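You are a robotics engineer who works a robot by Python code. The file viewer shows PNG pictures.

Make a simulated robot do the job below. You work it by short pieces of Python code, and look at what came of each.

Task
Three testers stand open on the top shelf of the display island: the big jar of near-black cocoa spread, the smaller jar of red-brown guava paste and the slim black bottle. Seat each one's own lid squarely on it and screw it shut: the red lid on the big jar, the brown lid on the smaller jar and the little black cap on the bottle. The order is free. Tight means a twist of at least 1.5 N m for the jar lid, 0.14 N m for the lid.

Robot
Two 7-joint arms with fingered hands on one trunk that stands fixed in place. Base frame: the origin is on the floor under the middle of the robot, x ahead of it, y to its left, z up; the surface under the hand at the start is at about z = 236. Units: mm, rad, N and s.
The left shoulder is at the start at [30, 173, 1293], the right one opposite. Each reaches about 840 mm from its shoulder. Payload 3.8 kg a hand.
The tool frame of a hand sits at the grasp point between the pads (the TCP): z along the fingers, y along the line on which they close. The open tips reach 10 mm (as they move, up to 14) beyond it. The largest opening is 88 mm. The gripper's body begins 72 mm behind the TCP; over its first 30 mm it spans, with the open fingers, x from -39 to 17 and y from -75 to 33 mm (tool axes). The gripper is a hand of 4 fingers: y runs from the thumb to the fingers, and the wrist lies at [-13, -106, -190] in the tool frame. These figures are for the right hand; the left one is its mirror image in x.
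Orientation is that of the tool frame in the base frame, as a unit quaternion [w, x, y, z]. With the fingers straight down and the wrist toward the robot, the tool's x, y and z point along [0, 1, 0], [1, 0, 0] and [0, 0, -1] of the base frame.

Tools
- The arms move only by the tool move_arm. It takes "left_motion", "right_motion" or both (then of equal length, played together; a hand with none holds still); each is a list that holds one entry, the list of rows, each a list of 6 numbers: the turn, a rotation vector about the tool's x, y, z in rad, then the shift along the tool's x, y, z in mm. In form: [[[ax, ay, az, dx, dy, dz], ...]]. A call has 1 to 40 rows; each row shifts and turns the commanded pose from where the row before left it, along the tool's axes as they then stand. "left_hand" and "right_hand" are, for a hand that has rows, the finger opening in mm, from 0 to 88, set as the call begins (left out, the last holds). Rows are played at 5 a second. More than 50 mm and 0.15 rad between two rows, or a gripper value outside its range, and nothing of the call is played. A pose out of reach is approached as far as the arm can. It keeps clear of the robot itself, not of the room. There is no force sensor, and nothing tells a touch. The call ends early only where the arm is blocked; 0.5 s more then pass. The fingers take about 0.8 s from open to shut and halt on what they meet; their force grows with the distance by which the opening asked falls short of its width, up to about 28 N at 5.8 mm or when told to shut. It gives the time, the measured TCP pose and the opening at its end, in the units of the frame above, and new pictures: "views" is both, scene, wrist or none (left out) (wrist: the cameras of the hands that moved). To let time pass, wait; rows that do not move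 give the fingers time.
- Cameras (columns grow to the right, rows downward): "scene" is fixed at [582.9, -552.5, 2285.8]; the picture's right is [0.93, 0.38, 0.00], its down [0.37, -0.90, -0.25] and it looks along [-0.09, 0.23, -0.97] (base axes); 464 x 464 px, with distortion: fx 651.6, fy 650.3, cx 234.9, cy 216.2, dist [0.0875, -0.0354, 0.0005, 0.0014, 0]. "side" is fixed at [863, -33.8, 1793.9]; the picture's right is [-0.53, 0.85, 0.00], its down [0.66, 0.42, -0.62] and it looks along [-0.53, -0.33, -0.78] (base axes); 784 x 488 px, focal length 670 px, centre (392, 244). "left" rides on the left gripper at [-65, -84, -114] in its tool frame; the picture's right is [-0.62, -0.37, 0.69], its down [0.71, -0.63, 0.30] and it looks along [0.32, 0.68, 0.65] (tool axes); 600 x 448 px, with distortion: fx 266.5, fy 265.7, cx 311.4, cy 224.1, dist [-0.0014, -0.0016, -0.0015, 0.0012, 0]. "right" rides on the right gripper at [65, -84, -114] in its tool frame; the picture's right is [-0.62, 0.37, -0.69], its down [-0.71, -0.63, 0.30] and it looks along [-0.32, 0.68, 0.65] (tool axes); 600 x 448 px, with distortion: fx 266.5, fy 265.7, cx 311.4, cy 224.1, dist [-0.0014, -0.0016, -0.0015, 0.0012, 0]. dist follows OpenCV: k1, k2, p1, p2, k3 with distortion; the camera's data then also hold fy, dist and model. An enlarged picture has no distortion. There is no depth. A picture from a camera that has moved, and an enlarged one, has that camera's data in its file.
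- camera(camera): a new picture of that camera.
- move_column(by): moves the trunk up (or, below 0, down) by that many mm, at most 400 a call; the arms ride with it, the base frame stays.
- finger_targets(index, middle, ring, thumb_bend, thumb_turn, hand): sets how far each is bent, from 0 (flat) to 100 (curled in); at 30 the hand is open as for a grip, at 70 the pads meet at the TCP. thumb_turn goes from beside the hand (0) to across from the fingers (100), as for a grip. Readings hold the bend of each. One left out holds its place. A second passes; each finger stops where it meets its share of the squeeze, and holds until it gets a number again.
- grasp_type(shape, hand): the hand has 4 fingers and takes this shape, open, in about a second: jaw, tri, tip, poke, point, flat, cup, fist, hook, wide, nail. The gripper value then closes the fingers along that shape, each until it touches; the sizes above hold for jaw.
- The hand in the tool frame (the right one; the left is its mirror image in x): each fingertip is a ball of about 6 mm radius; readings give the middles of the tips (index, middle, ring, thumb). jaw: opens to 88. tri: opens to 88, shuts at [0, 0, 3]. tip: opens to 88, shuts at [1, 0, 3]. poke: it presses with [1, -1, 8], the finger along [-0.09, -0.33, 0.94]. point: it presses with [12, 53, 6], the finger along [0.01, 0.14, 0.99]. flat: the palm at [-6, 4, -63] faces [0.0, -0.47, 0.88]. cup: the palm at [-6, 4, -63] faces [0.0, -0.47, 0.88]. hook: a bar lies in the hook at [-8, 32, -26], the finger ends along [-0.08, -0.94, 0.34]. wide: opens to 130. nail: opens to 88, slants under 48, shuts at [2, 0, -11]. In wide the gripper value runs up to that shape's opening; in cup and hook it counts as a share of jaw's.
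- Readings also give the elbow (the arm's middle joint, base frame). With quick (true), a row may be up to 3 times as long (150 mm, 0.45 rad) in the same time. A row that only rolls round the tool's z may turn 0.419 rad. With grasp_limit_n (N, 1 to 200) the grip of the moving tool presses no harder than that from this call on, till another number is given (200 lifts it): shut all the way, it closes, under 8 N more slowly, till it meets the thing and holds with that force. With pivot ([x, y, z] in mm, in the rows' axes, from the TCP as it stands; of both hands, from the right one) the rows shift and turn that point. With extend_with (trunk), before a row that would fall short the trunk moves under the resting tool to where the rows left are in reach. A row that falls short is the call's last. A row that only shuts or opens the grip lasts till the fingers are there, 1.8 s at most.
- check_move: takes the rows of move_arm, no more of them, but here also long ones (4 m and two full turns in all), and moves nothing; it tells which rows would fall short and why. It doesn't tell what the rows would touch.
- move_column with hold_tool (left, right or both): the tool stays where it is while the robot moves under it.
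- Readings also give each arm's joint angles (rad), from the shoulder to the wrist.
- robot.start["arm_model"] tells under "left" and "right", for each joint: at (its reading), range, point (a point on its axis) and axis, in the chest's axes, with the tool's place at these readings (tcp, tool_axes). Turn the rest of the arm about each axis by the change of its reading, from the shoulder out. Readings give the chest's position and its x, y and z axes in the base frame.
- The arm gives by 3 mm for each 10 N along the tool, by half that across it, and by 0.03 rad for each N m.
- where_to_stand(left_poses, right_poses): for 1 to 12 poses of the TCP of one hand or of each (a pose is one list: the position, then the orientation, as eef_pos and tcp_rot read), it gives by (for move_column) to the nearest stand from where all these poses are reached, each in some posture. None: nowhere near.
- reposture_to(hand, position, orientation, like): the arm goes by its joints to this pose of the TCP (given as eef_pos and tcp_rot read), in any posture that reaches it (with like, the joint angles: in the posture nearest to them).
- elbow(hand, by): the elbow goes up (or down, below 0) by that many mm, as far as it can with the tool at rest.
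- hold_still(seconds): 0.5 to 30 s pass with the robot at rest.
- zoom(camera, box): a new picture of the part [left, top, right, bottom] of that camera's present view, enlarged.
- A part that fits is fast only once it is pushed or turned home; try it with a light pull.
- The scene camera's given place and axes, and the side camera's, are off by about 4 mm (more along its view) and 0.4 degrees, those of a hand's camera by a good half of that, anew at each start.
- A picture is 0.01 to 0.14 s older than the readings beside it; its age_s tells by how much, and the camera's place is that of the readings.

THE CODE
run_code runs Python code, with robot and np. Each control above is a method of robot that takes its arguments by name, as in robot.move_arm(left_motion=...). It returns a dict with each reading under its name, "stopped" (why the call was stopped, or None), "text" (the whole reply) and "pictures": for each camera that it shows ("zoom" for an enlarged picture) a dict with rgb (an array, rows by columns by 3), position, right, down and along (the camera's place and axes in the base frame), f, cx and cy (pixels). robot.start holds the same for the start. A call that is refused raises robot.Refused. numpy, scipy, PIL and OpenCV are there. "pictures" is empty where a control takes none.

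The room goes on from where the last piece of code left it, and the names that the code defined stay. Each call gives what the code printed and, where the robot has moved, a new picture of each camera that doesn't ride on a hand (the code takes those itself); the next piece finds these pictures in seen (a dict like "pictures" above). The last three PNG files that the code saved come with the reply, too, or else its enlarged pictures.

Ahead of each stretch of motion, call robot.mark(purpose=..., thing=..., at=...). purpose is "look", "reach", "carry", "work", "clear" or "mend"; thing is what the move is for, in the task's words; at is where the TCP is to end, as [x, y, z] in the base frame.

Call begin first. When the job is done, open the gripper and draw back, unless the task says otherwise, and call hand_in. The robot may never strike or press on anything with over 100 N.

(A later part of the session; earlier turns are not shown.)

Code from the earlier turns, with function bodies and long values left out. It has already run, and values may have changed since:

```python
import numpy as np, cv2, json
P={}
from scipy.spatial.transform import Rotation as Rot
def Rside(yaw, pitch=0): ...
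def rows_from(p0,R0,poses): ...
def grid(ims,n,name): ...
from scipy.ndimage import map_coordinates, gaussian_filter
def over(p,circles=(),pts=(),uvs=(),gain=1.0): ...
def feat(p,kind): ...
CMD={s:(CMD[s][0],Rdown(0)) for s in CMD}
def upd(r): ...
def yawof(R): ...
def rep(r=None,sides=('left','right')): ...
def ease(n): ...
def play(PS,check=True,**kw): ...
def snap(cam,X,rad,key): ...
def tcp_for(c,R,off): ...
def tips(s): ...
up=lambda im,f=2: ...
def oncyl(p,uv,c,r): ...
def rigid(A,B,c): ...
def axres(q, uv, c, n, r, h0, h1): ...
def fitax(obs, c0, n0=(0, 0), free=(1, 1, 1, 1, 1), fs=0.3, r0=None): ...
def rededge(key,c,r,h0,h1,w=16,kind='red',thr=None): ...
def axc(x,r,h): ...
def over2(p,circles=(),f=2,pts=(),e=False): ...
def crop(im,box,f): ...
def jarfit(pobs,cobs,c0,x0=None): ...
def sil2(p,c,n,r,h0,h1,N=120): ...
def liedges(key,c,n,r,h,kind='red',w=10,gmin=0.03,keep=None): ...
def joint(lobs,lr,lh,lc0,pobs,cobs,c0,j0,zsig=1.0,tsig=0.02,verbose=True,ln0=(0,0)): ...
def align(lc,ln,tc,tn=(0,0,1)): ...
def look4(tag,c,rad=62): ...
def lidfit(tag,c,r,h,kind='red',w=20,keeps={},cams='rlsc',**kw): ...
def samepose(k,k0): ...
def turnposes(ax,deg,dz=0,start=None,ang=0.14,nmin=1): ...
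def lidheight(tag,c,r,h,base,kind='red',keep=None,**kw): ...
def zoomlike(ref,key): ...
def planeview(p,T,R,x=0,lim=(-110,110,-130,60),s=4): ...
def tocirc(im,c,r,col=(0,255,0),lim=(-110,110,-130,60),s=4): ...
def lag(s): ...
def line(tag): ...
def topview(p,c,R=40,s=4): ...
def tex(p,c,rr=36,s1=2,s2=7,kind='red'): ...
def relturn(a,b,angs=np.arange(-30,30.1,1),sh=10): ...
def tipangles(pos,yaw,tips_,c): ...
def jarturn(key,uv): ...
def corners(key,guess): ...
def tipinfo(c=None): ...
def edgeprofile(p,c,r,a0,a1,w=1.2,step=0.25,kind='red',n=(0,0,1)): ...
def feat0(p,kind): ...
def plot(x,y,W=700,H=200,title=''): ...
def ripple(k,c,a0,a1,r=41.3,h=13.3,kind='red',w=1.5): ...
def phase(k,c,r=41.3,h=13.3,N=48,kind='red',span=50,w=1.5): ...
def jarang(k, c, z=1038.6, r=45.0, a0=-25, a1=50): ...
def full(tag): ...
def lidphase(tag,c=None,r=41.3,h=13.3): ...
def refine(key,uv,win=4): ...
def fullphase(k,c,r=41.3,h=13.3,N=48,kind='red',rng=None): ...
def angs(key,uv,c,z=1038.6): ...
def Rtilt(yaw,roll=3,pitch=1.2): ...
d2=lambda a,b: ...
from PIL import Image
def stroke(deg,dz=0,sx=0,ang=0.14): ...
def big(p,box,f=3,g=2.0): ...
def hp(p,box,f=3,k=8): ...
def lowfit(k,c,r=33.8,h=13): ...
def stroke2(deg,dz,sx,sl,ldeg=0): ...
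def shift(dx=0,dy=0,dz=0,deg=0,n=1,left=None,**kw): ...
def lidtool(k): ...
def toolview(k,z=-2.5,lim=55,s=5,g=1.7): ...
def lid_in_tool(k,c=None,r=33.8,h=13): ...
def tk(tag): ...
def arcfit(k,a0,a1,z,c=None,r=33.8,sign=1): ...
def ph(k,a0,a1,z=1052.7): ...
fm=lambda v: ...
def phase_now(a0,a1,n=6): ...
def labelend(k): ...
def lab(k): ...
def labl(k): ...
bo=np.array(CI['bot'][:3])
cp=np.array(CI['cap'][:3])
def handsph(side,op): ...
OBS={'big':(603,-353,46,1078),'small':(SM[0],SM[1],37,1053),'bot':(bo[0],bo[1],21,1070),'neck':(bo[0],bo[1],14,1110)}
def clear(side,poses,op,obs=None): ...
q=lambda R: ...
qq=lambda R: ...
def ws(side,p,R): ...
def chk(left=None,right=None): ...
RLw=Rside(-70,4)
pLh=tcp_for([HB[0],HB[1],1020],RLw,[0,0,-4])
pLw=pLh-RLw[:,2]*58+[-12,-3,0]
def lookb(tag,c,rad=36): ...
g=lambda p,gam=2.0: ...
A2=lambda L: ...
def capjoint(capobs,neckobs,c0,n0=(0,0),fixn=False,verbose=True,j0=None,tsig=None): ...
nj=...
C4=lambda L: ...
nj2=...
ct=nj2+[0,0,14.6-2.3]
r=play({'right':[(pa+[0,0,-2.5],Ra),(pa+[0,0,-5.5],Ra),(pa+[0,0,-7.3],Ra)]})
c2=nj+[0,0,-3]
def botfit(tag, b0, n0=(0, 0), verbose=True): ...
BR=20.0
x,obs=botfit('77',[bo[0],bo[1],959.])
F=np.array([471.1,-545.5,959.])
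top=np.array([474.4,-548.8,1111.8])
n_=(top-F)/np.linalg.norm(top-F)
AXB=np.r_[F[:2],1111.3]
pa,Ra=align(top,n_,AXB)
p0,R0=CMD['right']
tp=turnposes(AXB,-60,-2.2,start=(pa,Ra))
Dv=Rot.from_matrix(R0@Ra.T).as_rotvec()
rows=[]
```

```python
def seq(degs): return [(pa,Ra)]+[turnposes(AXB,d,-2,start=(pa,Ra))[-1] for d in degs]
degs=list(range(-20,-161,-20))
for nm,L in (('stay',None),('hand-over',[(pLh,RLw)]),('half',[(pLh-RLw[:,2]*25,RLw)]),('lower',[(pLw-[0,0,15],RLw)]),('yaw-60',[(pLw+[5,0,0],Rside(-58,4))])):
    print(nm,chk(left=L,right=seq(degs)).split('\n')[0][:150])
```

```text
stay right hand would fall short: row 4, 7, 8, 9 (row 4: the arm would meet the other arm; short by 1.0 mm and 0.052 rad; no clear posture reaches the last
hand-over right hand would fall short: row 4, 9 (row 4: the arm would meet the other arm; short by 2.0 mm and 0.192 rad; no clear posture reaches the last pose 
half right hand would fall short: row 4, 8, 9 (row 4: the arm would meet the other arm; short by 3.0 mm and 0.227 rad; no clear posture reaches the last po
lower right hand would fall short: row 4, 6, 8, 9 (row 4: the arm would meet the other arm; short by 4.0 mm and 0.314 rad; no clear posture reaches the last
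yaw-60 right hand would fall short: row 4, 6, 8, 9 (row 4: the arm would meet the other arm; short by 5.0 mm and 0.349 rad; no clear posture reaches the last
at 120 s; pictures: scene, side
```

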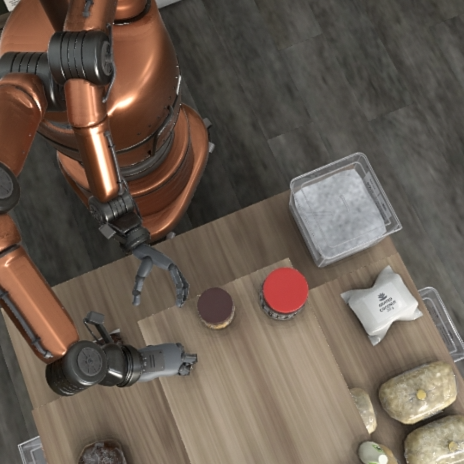

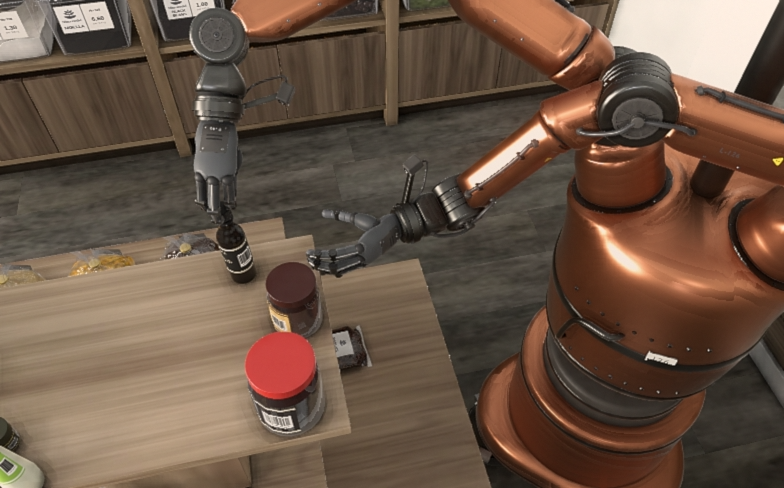

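```python
degs=list(range(-15,-151,-15))
for nm,L in (('y-80',[(pLw+[-10,0,0],Rside(-80,4))]),('y-90',[(pLw+[-15,0,0],Rside(-90,4))]),('back30',[(pLw-RLw[:,2]*30,RLw)]),('back60',[(pLw-RLw[:,2]*60,RLw)]),('back90 y-75',[(pLw-RLw[:,2]*90,Rside(-75,4))]),
             ('H y-85',[(tcp_for([400,-500,1020],Rside(-85,4),[0,0,-4]),Rside(-85,4))]),('H y-95',[(tcp_for([395,-505,1020],Rside(-95,4),[0,0,-4]),Rside(-95,4))]),('up',[(pLw+[0,0,25],Rside(-75,-8))])):
    print(nm,chk(left=L,right=seq(degs)).split('\n')[0][:130])
# same stroke with the hand upright, for comparison
print('upright',chk(right=[([471,-545,1106],Rtilt(y,3,.8)) for y in range(30,-136,-15)]).split('\n')[0][:150])
```

```text
y-80 right hand would fall short: row 6 (row 6: the arm would meet the other arm; short by 3.0 mm and 0.209 rad; no clear posture reach
y-90 right hand would fall short: row 7 (row 7: the arm would meet the other arm; short by 3.0 mm and 0.262 rad; no clear posture reach
back30 right hand would fall short: row 10, 11 (row 10: the arm would meet the other arm; short by 1.0 mm and 0.07 rad; no clear posture 
back60 right hand would fall short: row 5, 10, 11 (row 5: the arm would meet the other arm; short by 1.0 mm and 0.087 rad; no clear postu
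back90 y-75 right hand would fall short: row 6 (row 6: the arm would meet the other arm; short by 2.0 mm and 0.122 rad; no clear posture reach
H y-85 right hand would fall short: row 7 (row 7: the arm would meet the other arm; short by 3.0 mm and 0.209 rad; no clear posture reach
H y-95 right hand would fall short: row 8 (row 8: the arm would meet the other arm; short by 2.0 mm and 0.192 rad; no clear posture reach
up right hand would fall short: row 5, 10, 11 (row 5: the arm would meet the other arm; short by 3.0 mm and 0.227 rad; no clear postu
upright right hand would fall short: row 6, 9, 12 (row 6: the arm would meet the other arm; short by 0.0 mm and 0.262 rad; no clear posture reaches the last p
at 120 s; pictures: scene, side
```

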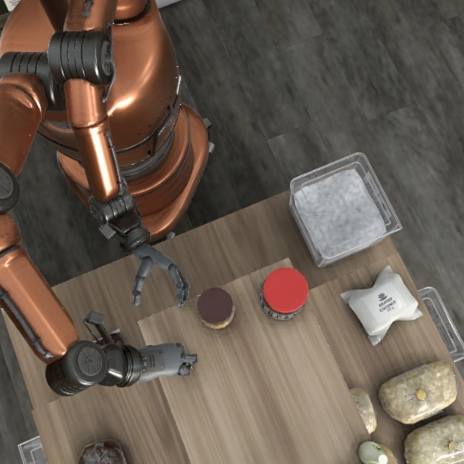

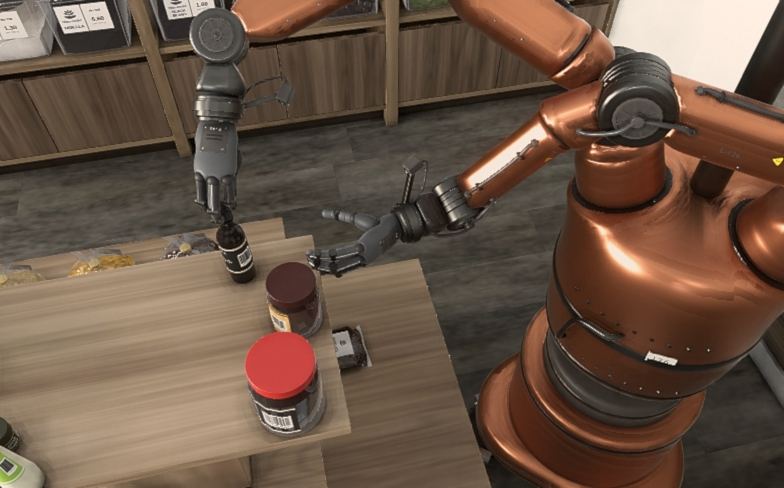

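```python
robot.mark(purpose='clear',thing='left elbow out of the way of the arm that turns the black cap',at=[float(v) for v in CMD['left'][0]])
r=upd(robot.elbow(hand='left',by=-50)); rep(r)
print(chk(right=seq(list(range(-15,-166,-15)))).split('\n')[0][:200])
print('upright',chk(right=[([471,-545,1106],Rtilt(y,3,.8)) for y in range(30,-136,-15)]).split('\n')[0][:150])
```

```text
t 122.2 stopped: None
left [ 383.8 -456.8 1023.4] err [ 0.2  1.6 -0.4] rot err(base) [ 0.0004 -0.0011 -0.0002] w 68.5 bend [39.0, 38.0, 38.0, 39.0, 99.0]
   tips [[-4.1, 40.3, 3.5], [8.8, 41.1, 2.6], [23.4, 40.7, -0.2], [0.1, -42.1, 2.0]] q [-0.752, 1.662, 0.585, 1.269, 0.278, -1.274, 0.599] elbow [249.4, -66.7, 1187.2]
right [ 461.9 -544.  1109.4] err [-0.7 -1.   2.7] rot err(base) [0.0026 0.0026 0.0021] w 9.8 bend [74.0, 56.0, 72.0, 67.0, 100.0]
   tips [[5.1, -3.2, -0.9], [-8.6, 19.9, 5.1], [-23.2, 2.4, -1.3], [2.7, -3.8, 0.2]] q [1.239, 0.592, 0.675, 1.164, 0.145, 1.014, -1.47] elbow [117.5, -433.2, 1334.3]
chest [1.1, 0.4, 1162.8]
every row is in reach
upright every row is in reach
at 122 s; pictures: scene, side
```

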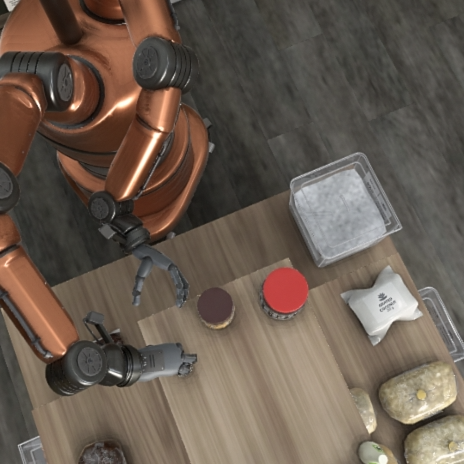

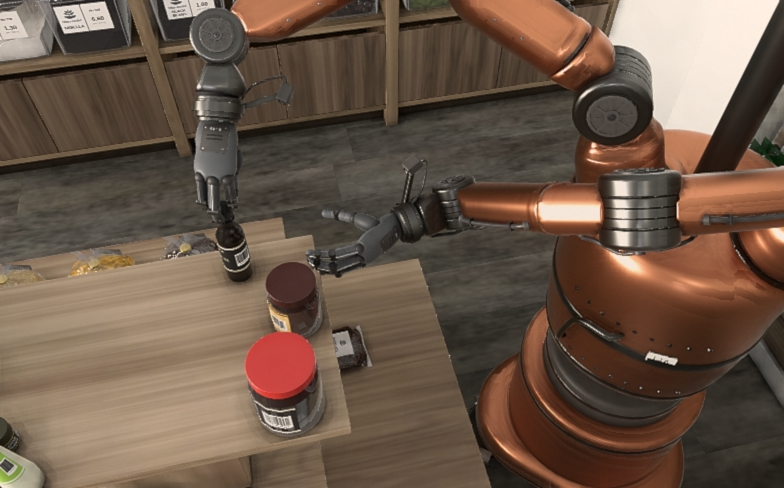

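```python
snap('side',cp+[0,20,20],70,'s79');snap('left',cp+[0,0,30],90,'l79');snap('left',nj+[0,0,-3],24,'l79c');snap('side',nj+[0,0,-3],30,'s79c')
grid([g(P['s70'],1.5),g(P['s79'],1.5),g(P['l70'],1.4),g(P['l79'],1.4),g(P['l76'],1.8),g(P['l79c'],1.8)],2,'g1.png')
x,obs=botfit('79',[bo[0],bo[1],959.])
```

```text
foot [ 471.46 -552.35  959.  ] [('sb79', 0.53, -0.41), ('lb79', 0.39, -0.32)]
at 122 s; pictures: g1.png
```

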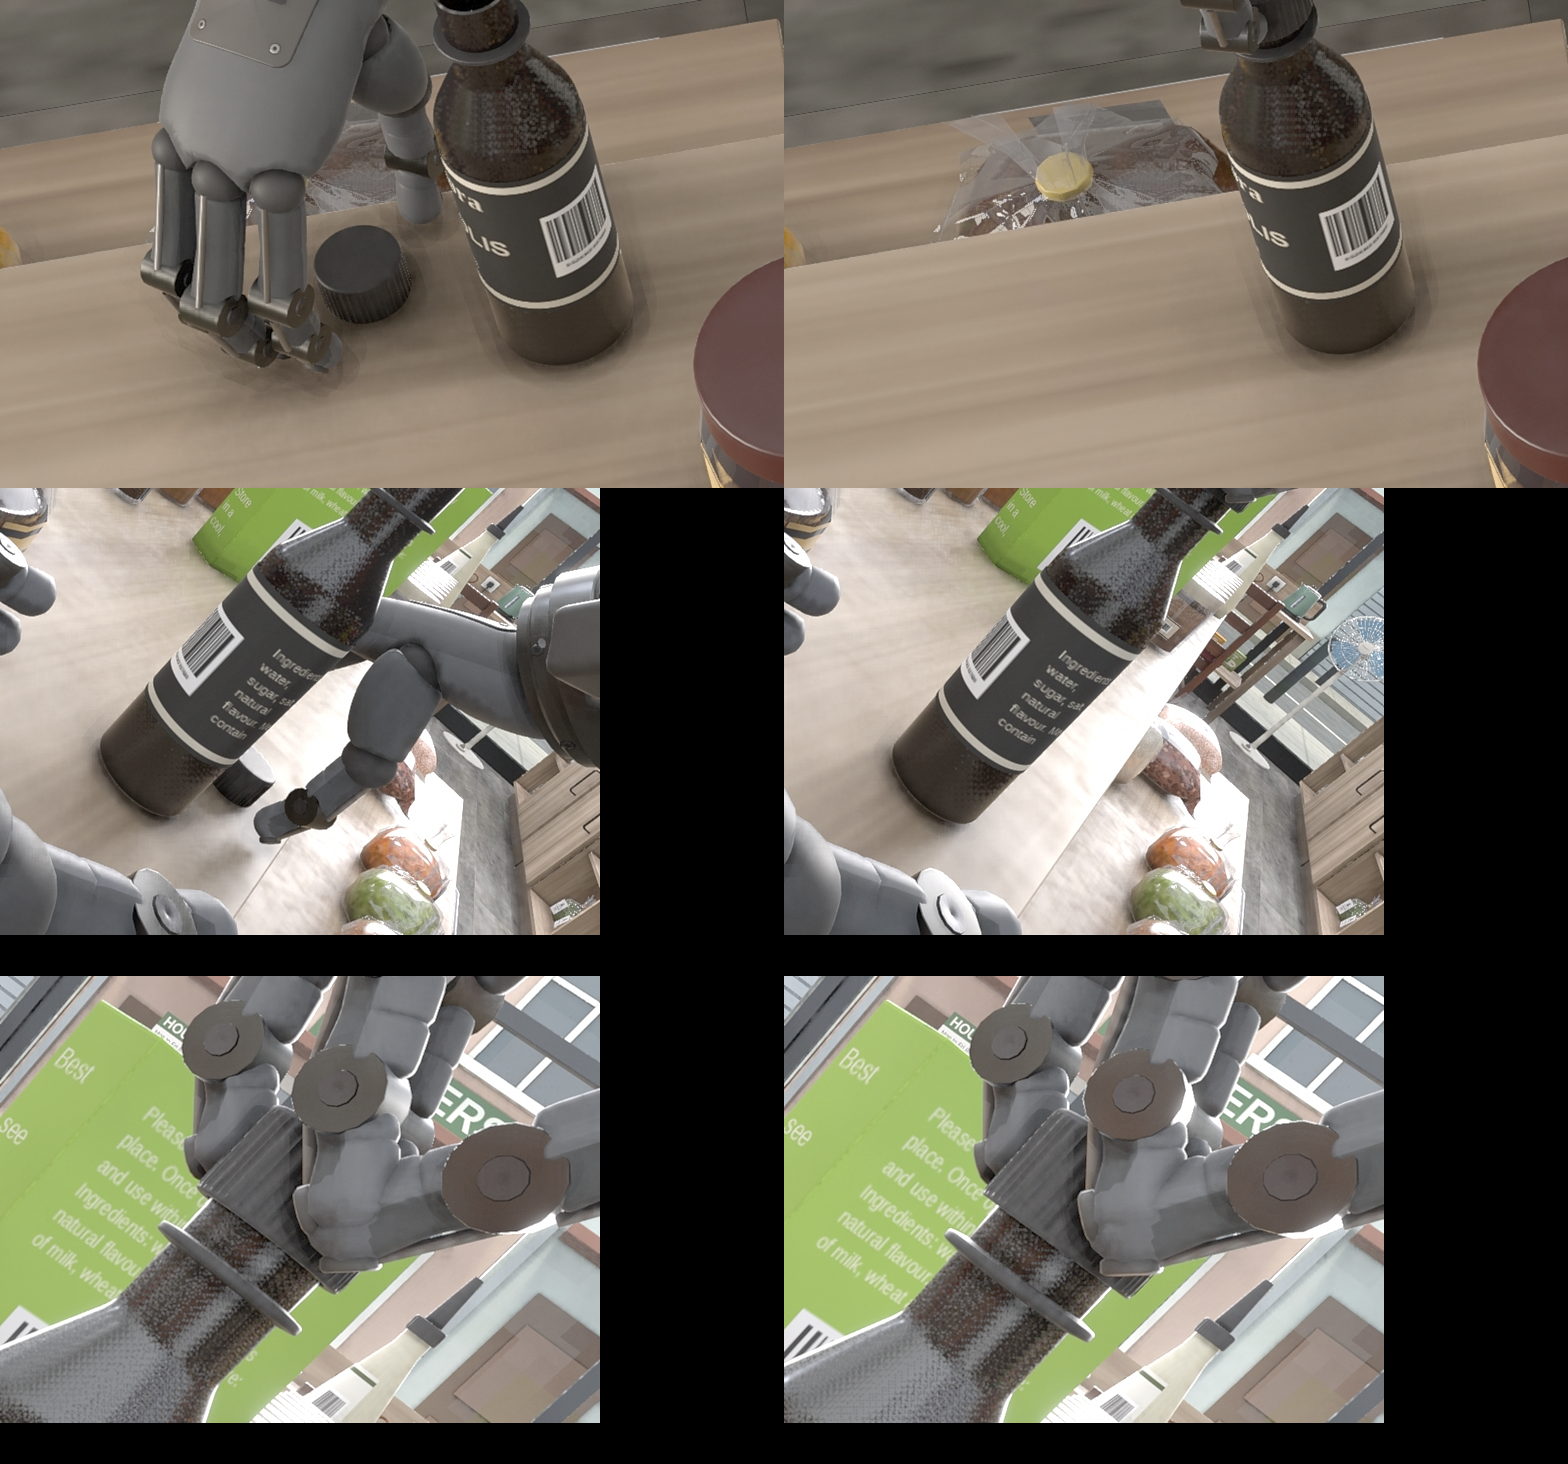

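```python
F=np.array([471.4,-551.9,959.]); top=np.array([473.5,-549.3,1111.8]); n_=(top-F)/np.linalg.norm(top-F)
AXB=np.r_[F[:2],1111.3]
pa,Ra=align(top,n_,AXB); pa=pa+[0,0,-1.8]
p0,R0=CMD['right']
tp=turnposes(AXB,-70,-0.8,start=(pa,Ra))
Dv=Rot.from_matrix(R0@Ra.T).as_rotvec(); rows=[]
for i,(p,R) in enumerate(tp):
    w=max(0,1-(i+1)/2); rows.append((p+w*(p0-pa),Rot.from_rotvec(w*Dv).as_matrix()@R))
robot.mark(purpose='work',thing='little black cap: screw it shut',at=[float(v) for v in rows[-1][0]])
r=play({'right':rows}); rep(r,sides=('right',))
def lookbot(tag,c=None):
    c=AXB if c is None else c
    snap('left',np.r_[c[:2],c[2]-8],24,'l'+tag);snap('right',np.r_[c[:2],c[2]-8],30,'r'+tag);snap('side',np.r_[c[:2],c[2]-60],75,'s'+tag);snap('left',np.r_[c[:2],c[2]-72],95,'l'+tag+'w')
    cs=[(np.r_[c[:2],959],20),(np.r_[c[:2],1090.8],12.75)]
    grid([g(P['l'+tag],1.8),g(P['r'+tag],1.8),over(P['s'+tag],cs,gain=1.6),over(P['l'+tag+'w'],cs,gain=1.4)],2,'g1.png')
lookbot('80')
```

```text
t 125.0 stopped: None
right [ 475.4 -539.8 1107.5] err [ 1.7 -0.2  3.9] rot err(base) [-0.0003  0.0004  0.0005] w 10.4 bend [74.0, 56.0, 72.0, 67.0, 100.0]
   tips [[5.1, -3.2, -0.9], [-8.9, 21.3, 5.8], [-22.7, 2.6, -0.5], [2.7, -3.8, 0.2]] q [-0.054, 0.377, -0.822, 1.721, -0.209, 0.133, 0.169] elbow [173.7, -292.0, 1432.3]
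chest [-0.6, 0.2, 1164.0]
at 125 s; pictures: scene, side, g1.png
```

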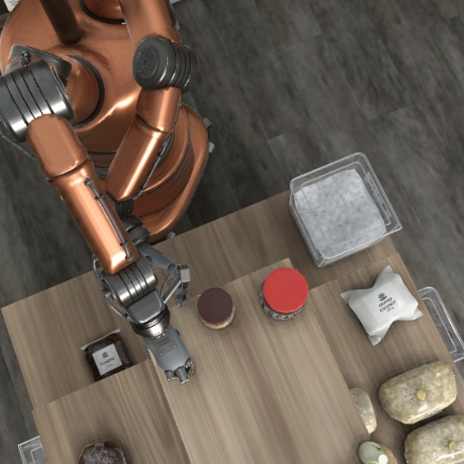

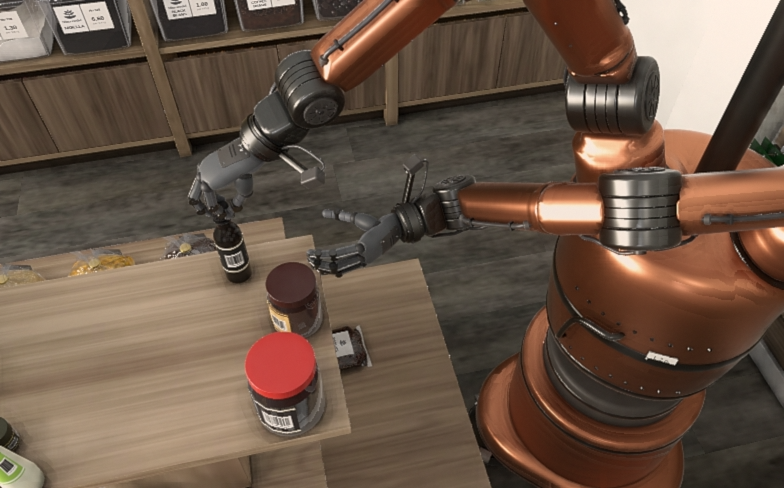

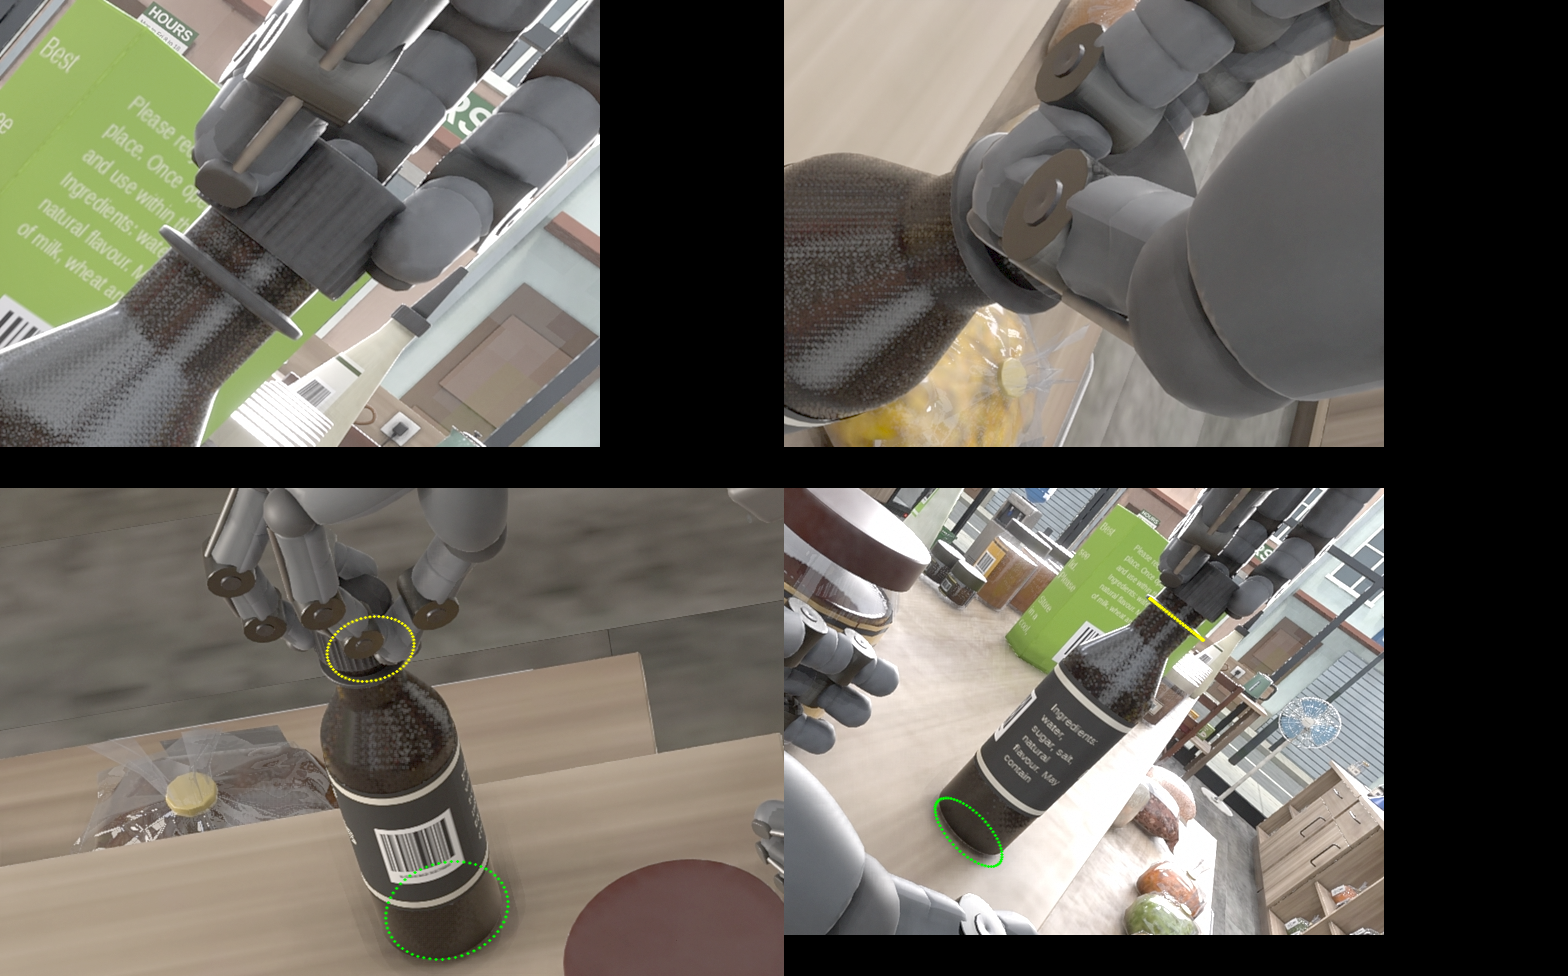

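```python
x,obs=botfit('80',[473,-551,959.])
Image.fromarray(up(g(P['l80'],1.8),2)).save('a.png')
snap('side',AXB-[0,0,15],30,'s80c'); Image.fromarray(up(over(P['s80c'],[(np.r_[AXB[:2],1090.8],12.75),(AXB,12.6)],gain=2),2)).save('b.png')
grid([over(P[o[0]],[(x[:3],20)],uvs=o[1],gain=1.5) for o in obs],2,'g2.png')
```

```text
foot [ 474.01 -551.22  959.  ] [('sb80', 0.7, -0.59), ('lb80', 0.23, -0.08)]
at 125 s; pictures: a.png, b.png, g2.png
```

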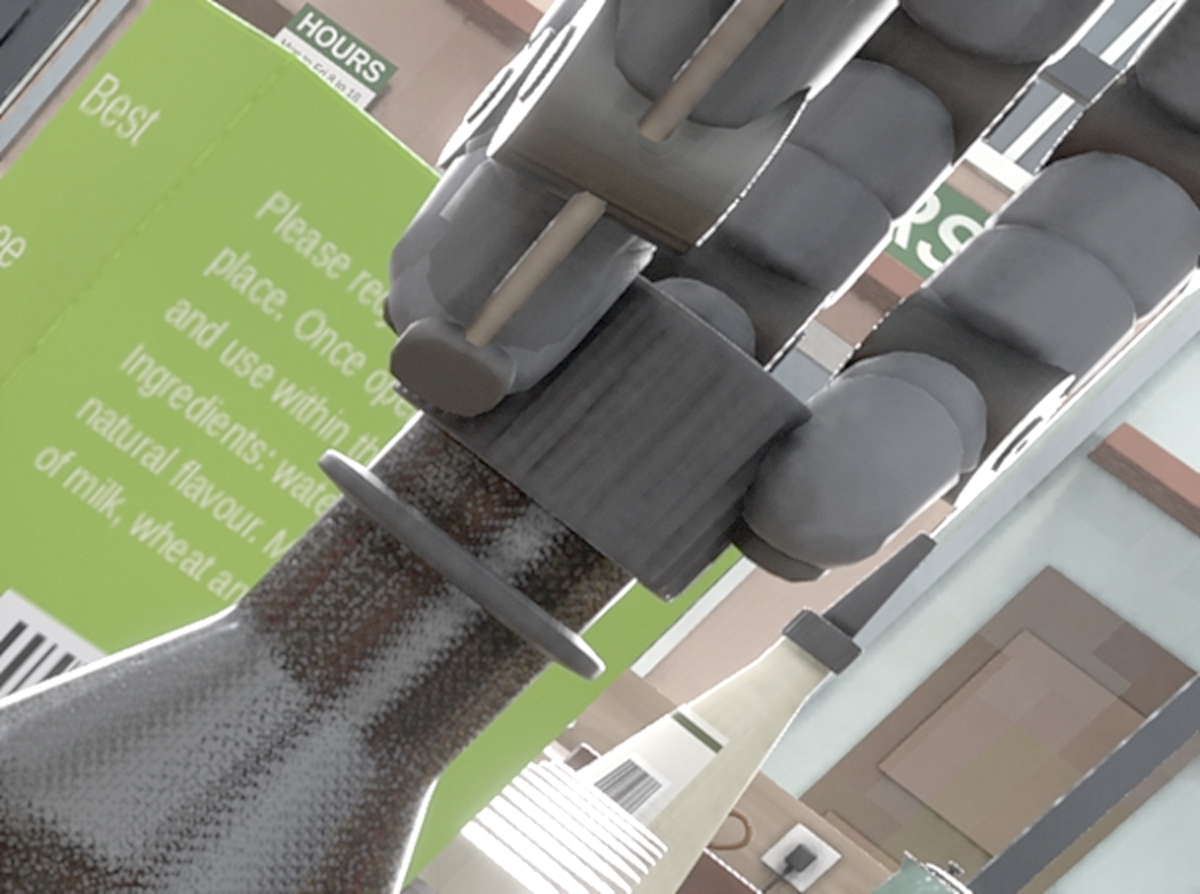

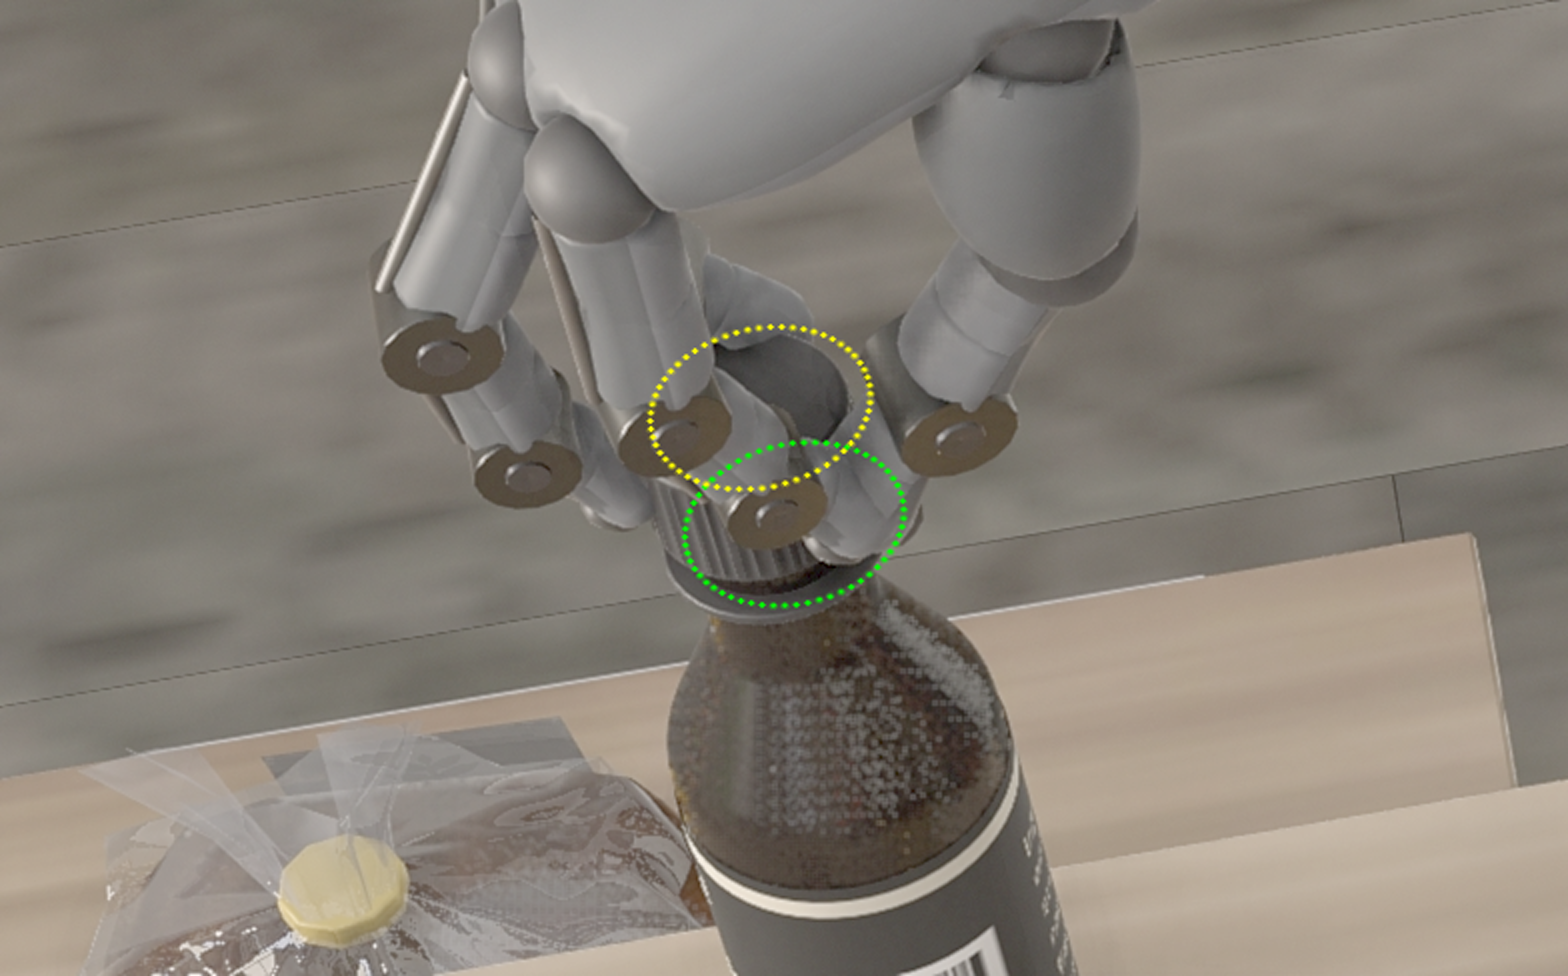

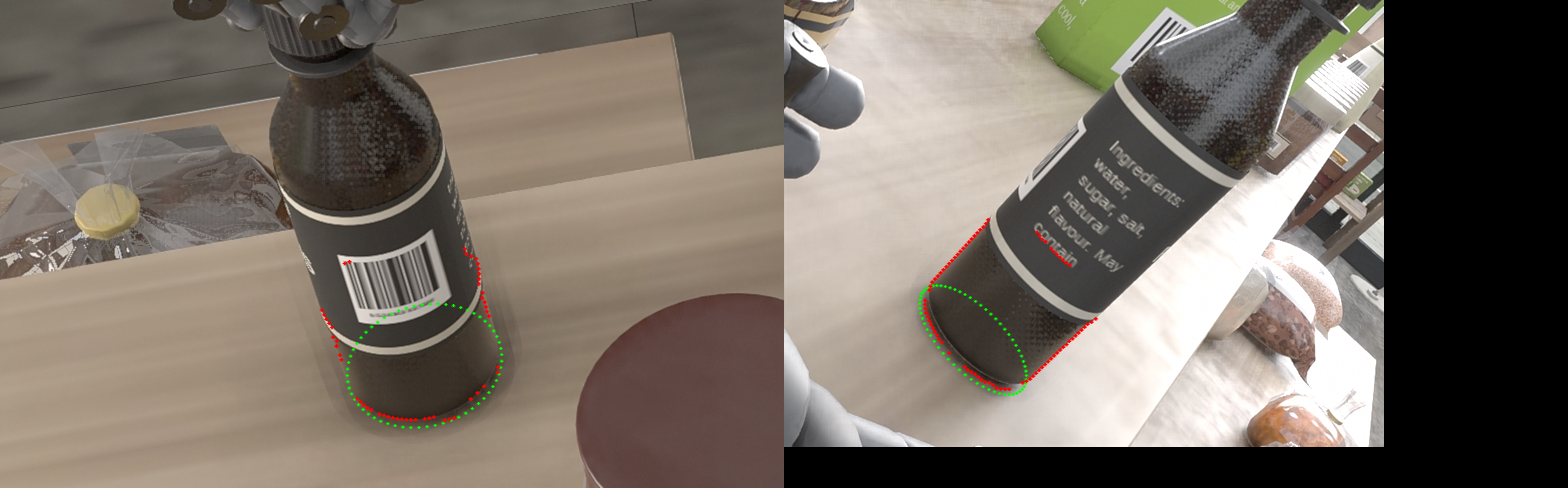

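```python
T0=np.array([474.3,-551.9,1111.0]); p0,R0=CMD['right']
err=lag('right')[0]; print(err)
Tc=T0-[err[0]-0.7,err[1],err[2]-1.8]   # cap top as commanded
offK=R0.T@(Tc-p0); print(offK)
def capat(xy,z,deg):
    D=Rot.from_rotvec([0,0,np.radians(deg)]).as_matrix(); R=D@R0; return (np.r_[xy,z]-R@offK,R)
HB=np.array([414.,-506.]); pLh=tcp_for([HB[0],HB[1],1020],RLw,[0,0,-1.5])
N=14; e=ease(N); pts=[]
for t in e:
    xy=(1-t)**2*T0[:2]+2*t*(1-t)*np.array([428,-541.])+t**2*HB; pts.append(xy)
zs=[1115.5]*(N-2)+[1114.5,1112.0]
RR=[capat(T0[:2],1112.5,0),capat(T0[:2],1115.5,0)]+[capat(xy,z,75*t) for xy,z,t in zip(pts,zs,e)]+[capat(HB,1110.2,75)]
q0,Q0=CMD['left']; eL=np.r_[np.zeros(6),ease(len(RR)-6)]
mid=pLh-RLw[:,2]*28
LL=[((1-t)**2*q0+2*t*(1-t)*mid+t**2*pLh,RLw) for t in eL]
for (p,R),(q_,Q) in zip(RR,LL):
    c_=p+R@offK; ob={'small':OBS['small'],'bot':(c_[0],c_[1],20.3,1070)}
    print(c_.round(0),round(yawof(R)),q_.round(0),clear('left',[(q_,Q)],70,ob))
PS={'right':RR,'left':LL}
print(robot.check_move(**{s+'_motion':[rows_from(*CMD[s],PS[s])] for s in PS})['text'])
end=RR[-1]
print(chk(left=[(pLh,RLw)],right=[end]+[turnposes(HB,d,-1,start=end)[-1] for d in range(-15,-166,-15)]).split('\n')[0][:200])
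```

```text
[ 1.68317035 -0.2274599   3.90816818]
[-9.8444328   8.04142521 -3.61699094]
[ 474. -552. 1112.] -39 [ 384. -458. 1024.] [{'small': 23, 'bot': 88}]
[ 474. -552. 1116.] -39 [ 384. -458. 1024.] [{'small': 23, 'bot': 88}]
[ 472. -551. 1116.] -37 [ 384. -458. 1024.] [{'small': 23, 'bot': 87}]
[ 467. -550. 1116.] -33 [ 384. -458. 1024.] [{'small': 23, 'bot': 83}]
[ 460. -548. 1116.] -27 [ 384. -458. 1024.] [{'small': 23, 'bot': 79}]
[ 453. -545. 1116.] -20 [ 384. -458. 1024.] [{'small': 23, 'bot': 74}]
[ 447. -542. 1116.] -14 [ 385. -460. 1024.] [{'small': 22, 'bot': 68}]
[ 441. -539. 1116.] -8 [ 388. -463. 1023.] [{'small': 19, 'bot': 59}]
[ 436. -535. 1116.] -2 [ 392. -469. 1023.] [{'small': 16, 'bot': 49}]
[ 431. -531. 1116.] 5 [ 397. -474. 1022.] [{'small': 13, 'bot': 40}]
[ 427. -527. 1116.] 11 [ 400. -479. 1022.] [{'small': 9, 'bot': 32}]
[ 423. -522. 1116.] 17 [ 404. -485. 1022.] [{'small': 6, 'bot': 24}]
[ 420. -517. 1116.] 23 [ 407. -490. 1021.] [{'small': 5, 'bot': 18}]
[ 417. -512. 1116.] 30 [ 410. -496. 1021.] [{'small': 4, 'bot': 14}]
[ 415. -508. 1114.] 34 [ 412. -502. 1020.] [{'small': 4, 'bot': 12}]
[ 414. -506. 1112.] 36 [ 414. -505. 1020.] [{'small': 5, 'bot': 12}]
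[ 414. -506. 1110.] 36 [ 415. -507. 1020.] [{'small': 5, 'bot': 12}]
every row is in reach
left fingertips at the last pose, as now bent (base frame): [[453.0, -495.0, 1025.0], [454.0, -494.0, 1011.0], [453.0, -490.0, 997.0], [376.0, -522.0, 1020.0]]
right fingertips at the last pose, as now bent (base frame): [[398.0, -501.0, 1106.0], [426.0, -498.0, 1105.0], [418.0, -521.0, 1108.0], [398.0, -503.0, 1105.0]]
every row is in reach
at 125 s; pictures: scene, side
```

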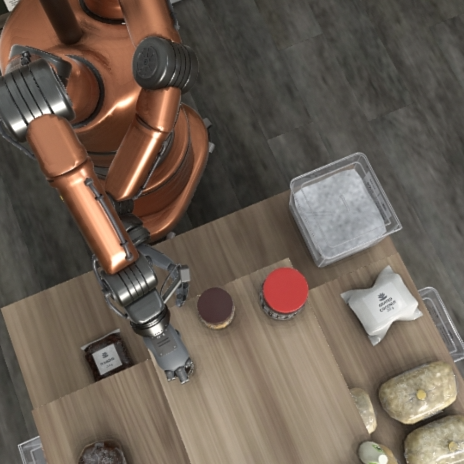

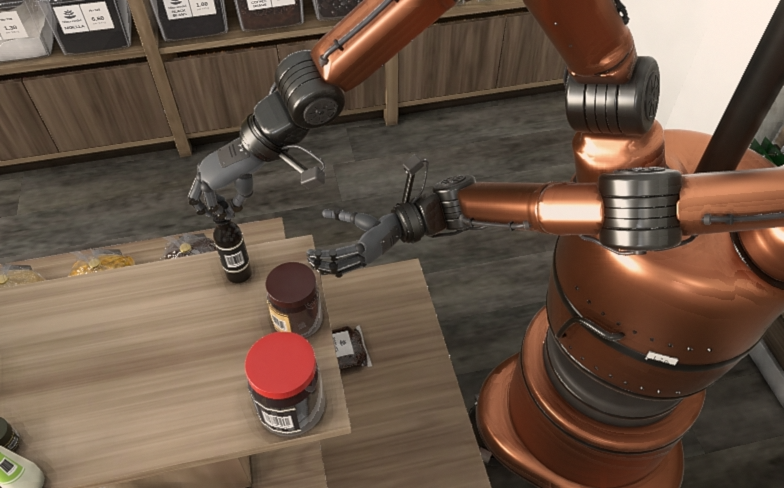

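```python
RLh=Rside(-68,4); HB=np.array([408.,-508.]); pLh=tcp_for([HB[0],HB[1],1020],RLh,[0,0,-1.5])
pts=[(1-t)**2*T0[:2]+2*t*(1-t)*np.array([426,-541.])+t**2*HB for t in e]
RR=[capat(xy,z,75*t) for xy,z,t in zip(pts,zs,e)]+[capat(HB,1110.2,75)]
eL=np.r_[np.zeros(4),ease(len(RR)-4)]; mid=pLh-RLh[:,2]*28
LL=[((1-t)**2*q0+2*t*(1-t)*mid+t**2*pLh,Rside(-70+2*t,4)) for t in eL]
print([clear('left',[(q_,Q)],70,{'small':OBS['small'],'bot':((p+R@offK)[0],(p+R@offK)[1],20.3,1070)})[0] for (p,R),(q_,Q) in zip(RR,LL)][-8:])
print(chk(left=[CMD['left']]*2+LL,right=[capat(T0[:2],1112.5,0),capat(T0[:2],1115.5,0)]+RR).split('\n')[0])
robot.mark(purpose='carry',thing='bottle, by its cap, into the left hand to be held',at=[float(v) for v in RR[-1][0]])
r=play({'right':[capat(T0[:2],1112.5,0),capat(T0[:2],1115.5,0)]}); rep(r,sides=('right',))
lookbot('81'); Image.fromarray(up(g(P['l81'],1.8),2)).save('a.png')
```

```text
[{'small': 17, 'bot': 40}, {'small': 14, 'bot': 31}, {'small': 13, 'bot': 24}, {'small': 11, 'bot': 18}, {'small': 11, 'bot': 14}, {'small': 11, 'bot': 12}, {'small': 12, 'bot': 12}, {'small': 12, 'bot': 12}]
every row is in reach
t 125.8 stopped: None
right [ 475.2 -541.5 1110.3] err [ 0.5 -1.7  0.1] rot err(base) [0.0051 0.003  0.0006] w 10.5 bend [74.0, 56.0, 71.0, 67.0, 100.0]
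   tips [[5.0, -3.7, -1.6], [-7.6, 21.4, 4.8], [-24.1, 3.3, -2.1], [1.7, -3.2, 0.1]] q [-0.061, 0.374, -0.826, 1.712, -0.209, 0.15, 0.169] elbow [170.2, -291.9, 1433.2]
chest [-0.2, -0.3, 1164.0]
at 126 s; pictures: scene, side, g1.png, a.png
```

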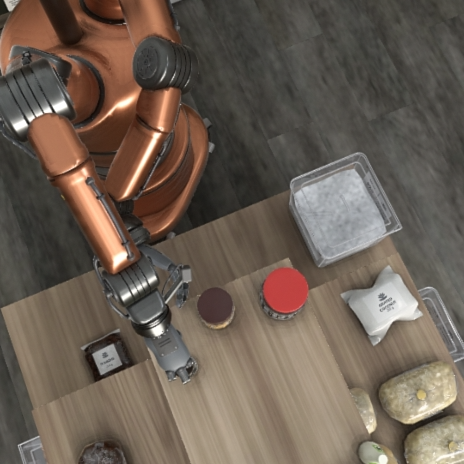

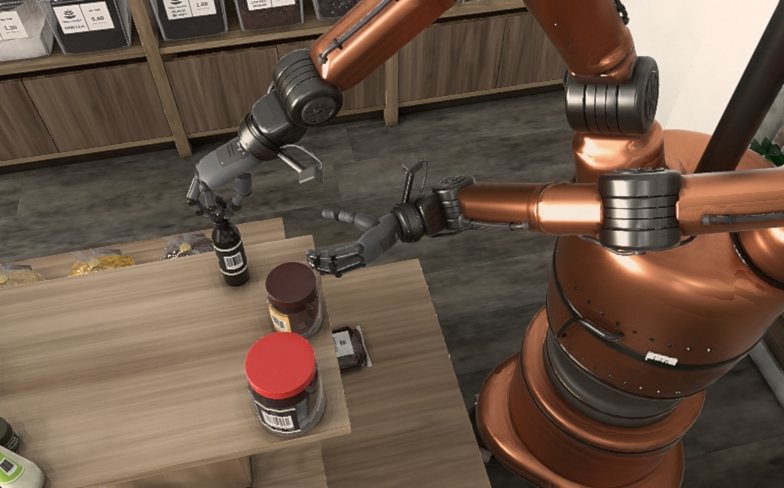

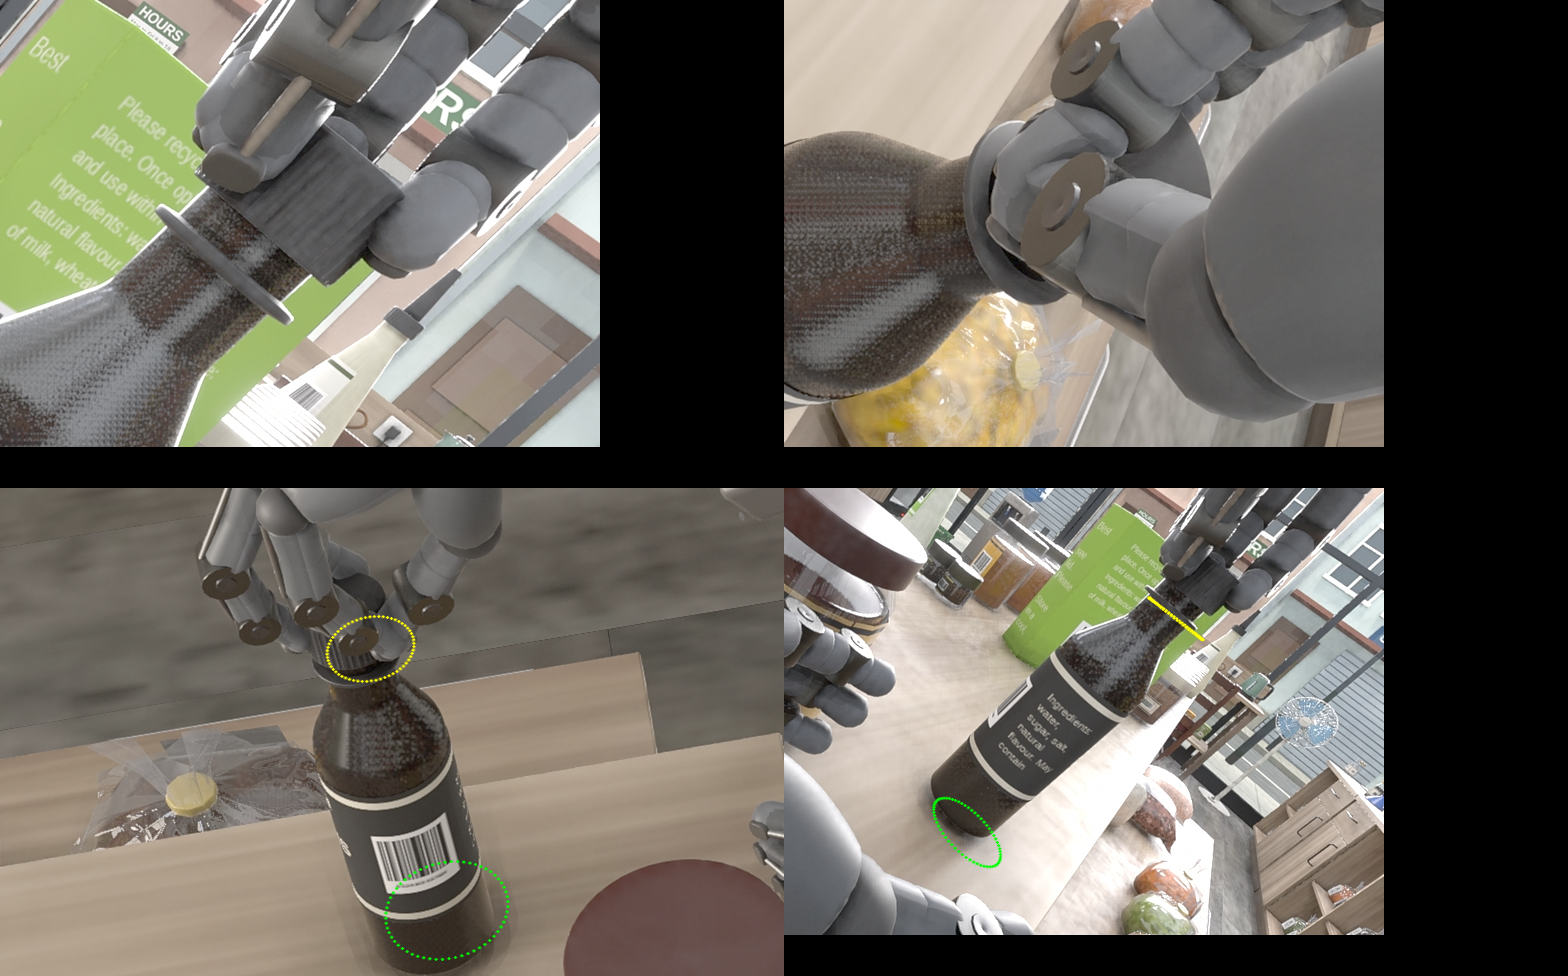

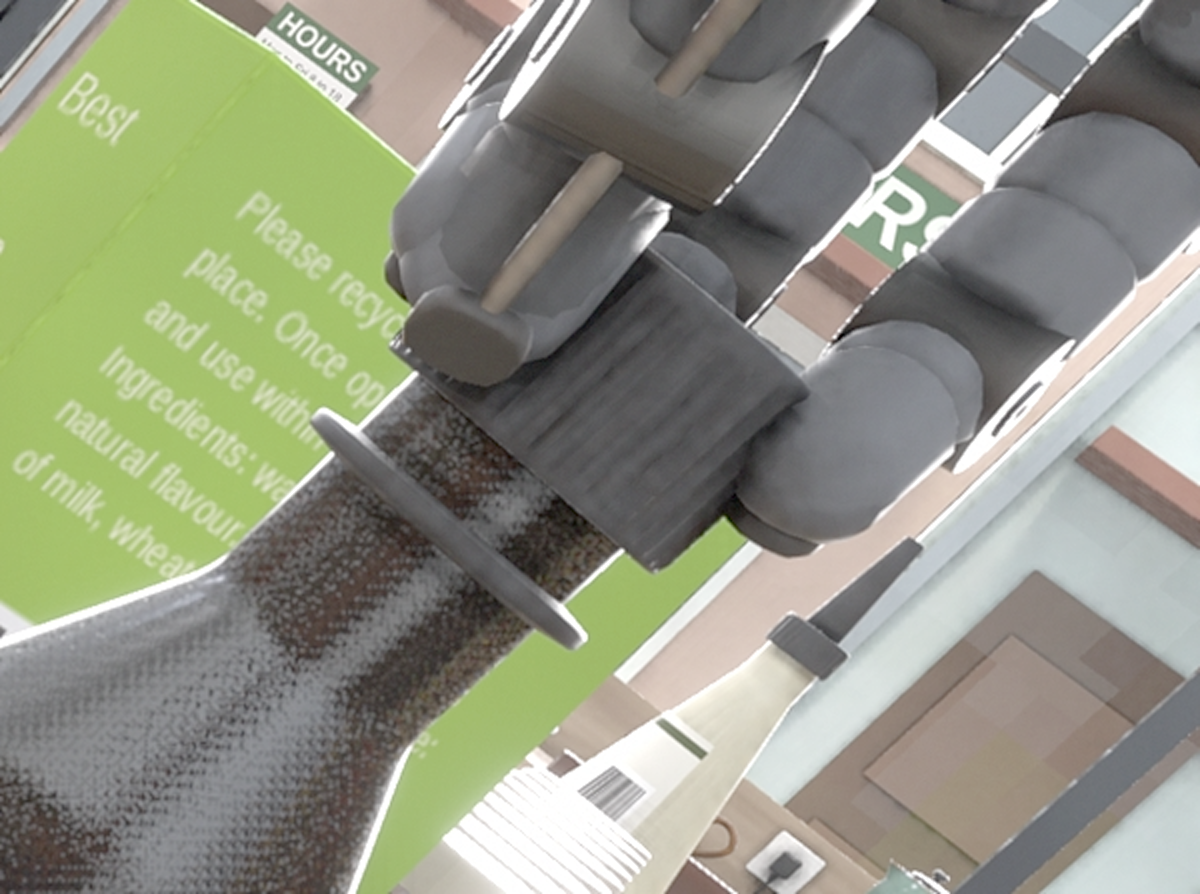

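```python
Dt=Rot.from_rotvec(np.cross([-0.045,-0.011,1.0],[0,0,1.])).as_matrix(); R0c=Dt@R0
offK2=offK+R0.T@np.array([2.2,0,0])
def capat(xy,z,deg):
    D=Rot.from_rotvec([0,0,np.radians(deg)]).as_matrix(); R=D@R0c; return (np.r_[xy,z]-R@offK2,R)
zs=[1118,1119]+[1119]*(N-5)+[1118,1116,1113.5]
pts=[(1-t)**2*(T0[:2]+[2.2,0])+2*t*(1-t)*np.array([426,-541.])+t**2*HB for t in e]
RR=[capat(xy,z,75*t) for xy,z,t in zip(pts,zs,e)]+[capat(HB,1111.5,75)]
r=play({'right':RR,'left':LL}); rep(r)
AXB=np.r_[HB,1111.0]
lookbot('82'); snap('scene',AXB-[0,0,80],70,'c82'); Image.fromarray(g(P['c82'],1.5)).save('a.png')
```

```text
t 129.5 stopped: None
left [ 408.5 -508.4 1019.4] err [-0.1  1.  -0.5] rot err(base) [-0.0002 -0.0014  0.0006] w 68.5 bend [39.0, 38.0, 38.0, 39.0, 99.0]
   tips [[-4.1, 40.3, 3.5], [8.8, 41.1, 2.6], [23.4, 40.7, -0.2], [0.1, -42.1, 2.0]] q [-0.895, 1.84, 0.616, 0.777, 0.353, -1.051, 0.487] elbow [202.0, -101.3, 1142.3]
right [ 396.5 -507.2 1109.3] err [ 0.7 -0.3  3.1] rot err(base) [-0.002  -0.0073  0.0054] w 11.4 bend [74.0, 55.0, 71.0, 67.0, 100.0]
   tips [[5.0, -3.7, -1.6], [-9.1, 22.8, 5.0], [-23.6, 3.5, -0.1], [1.6, -5.5, -0.2]] q [1.363, 0.351, 0.588, 1.529, 0.419, 0.97, -1.803] elbow [80.0, -396.6, 1390.4]
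chest [-0.4, 0.1, 1164.2]
at 130 s; pictures: scene, side, g1.png, a.png
```

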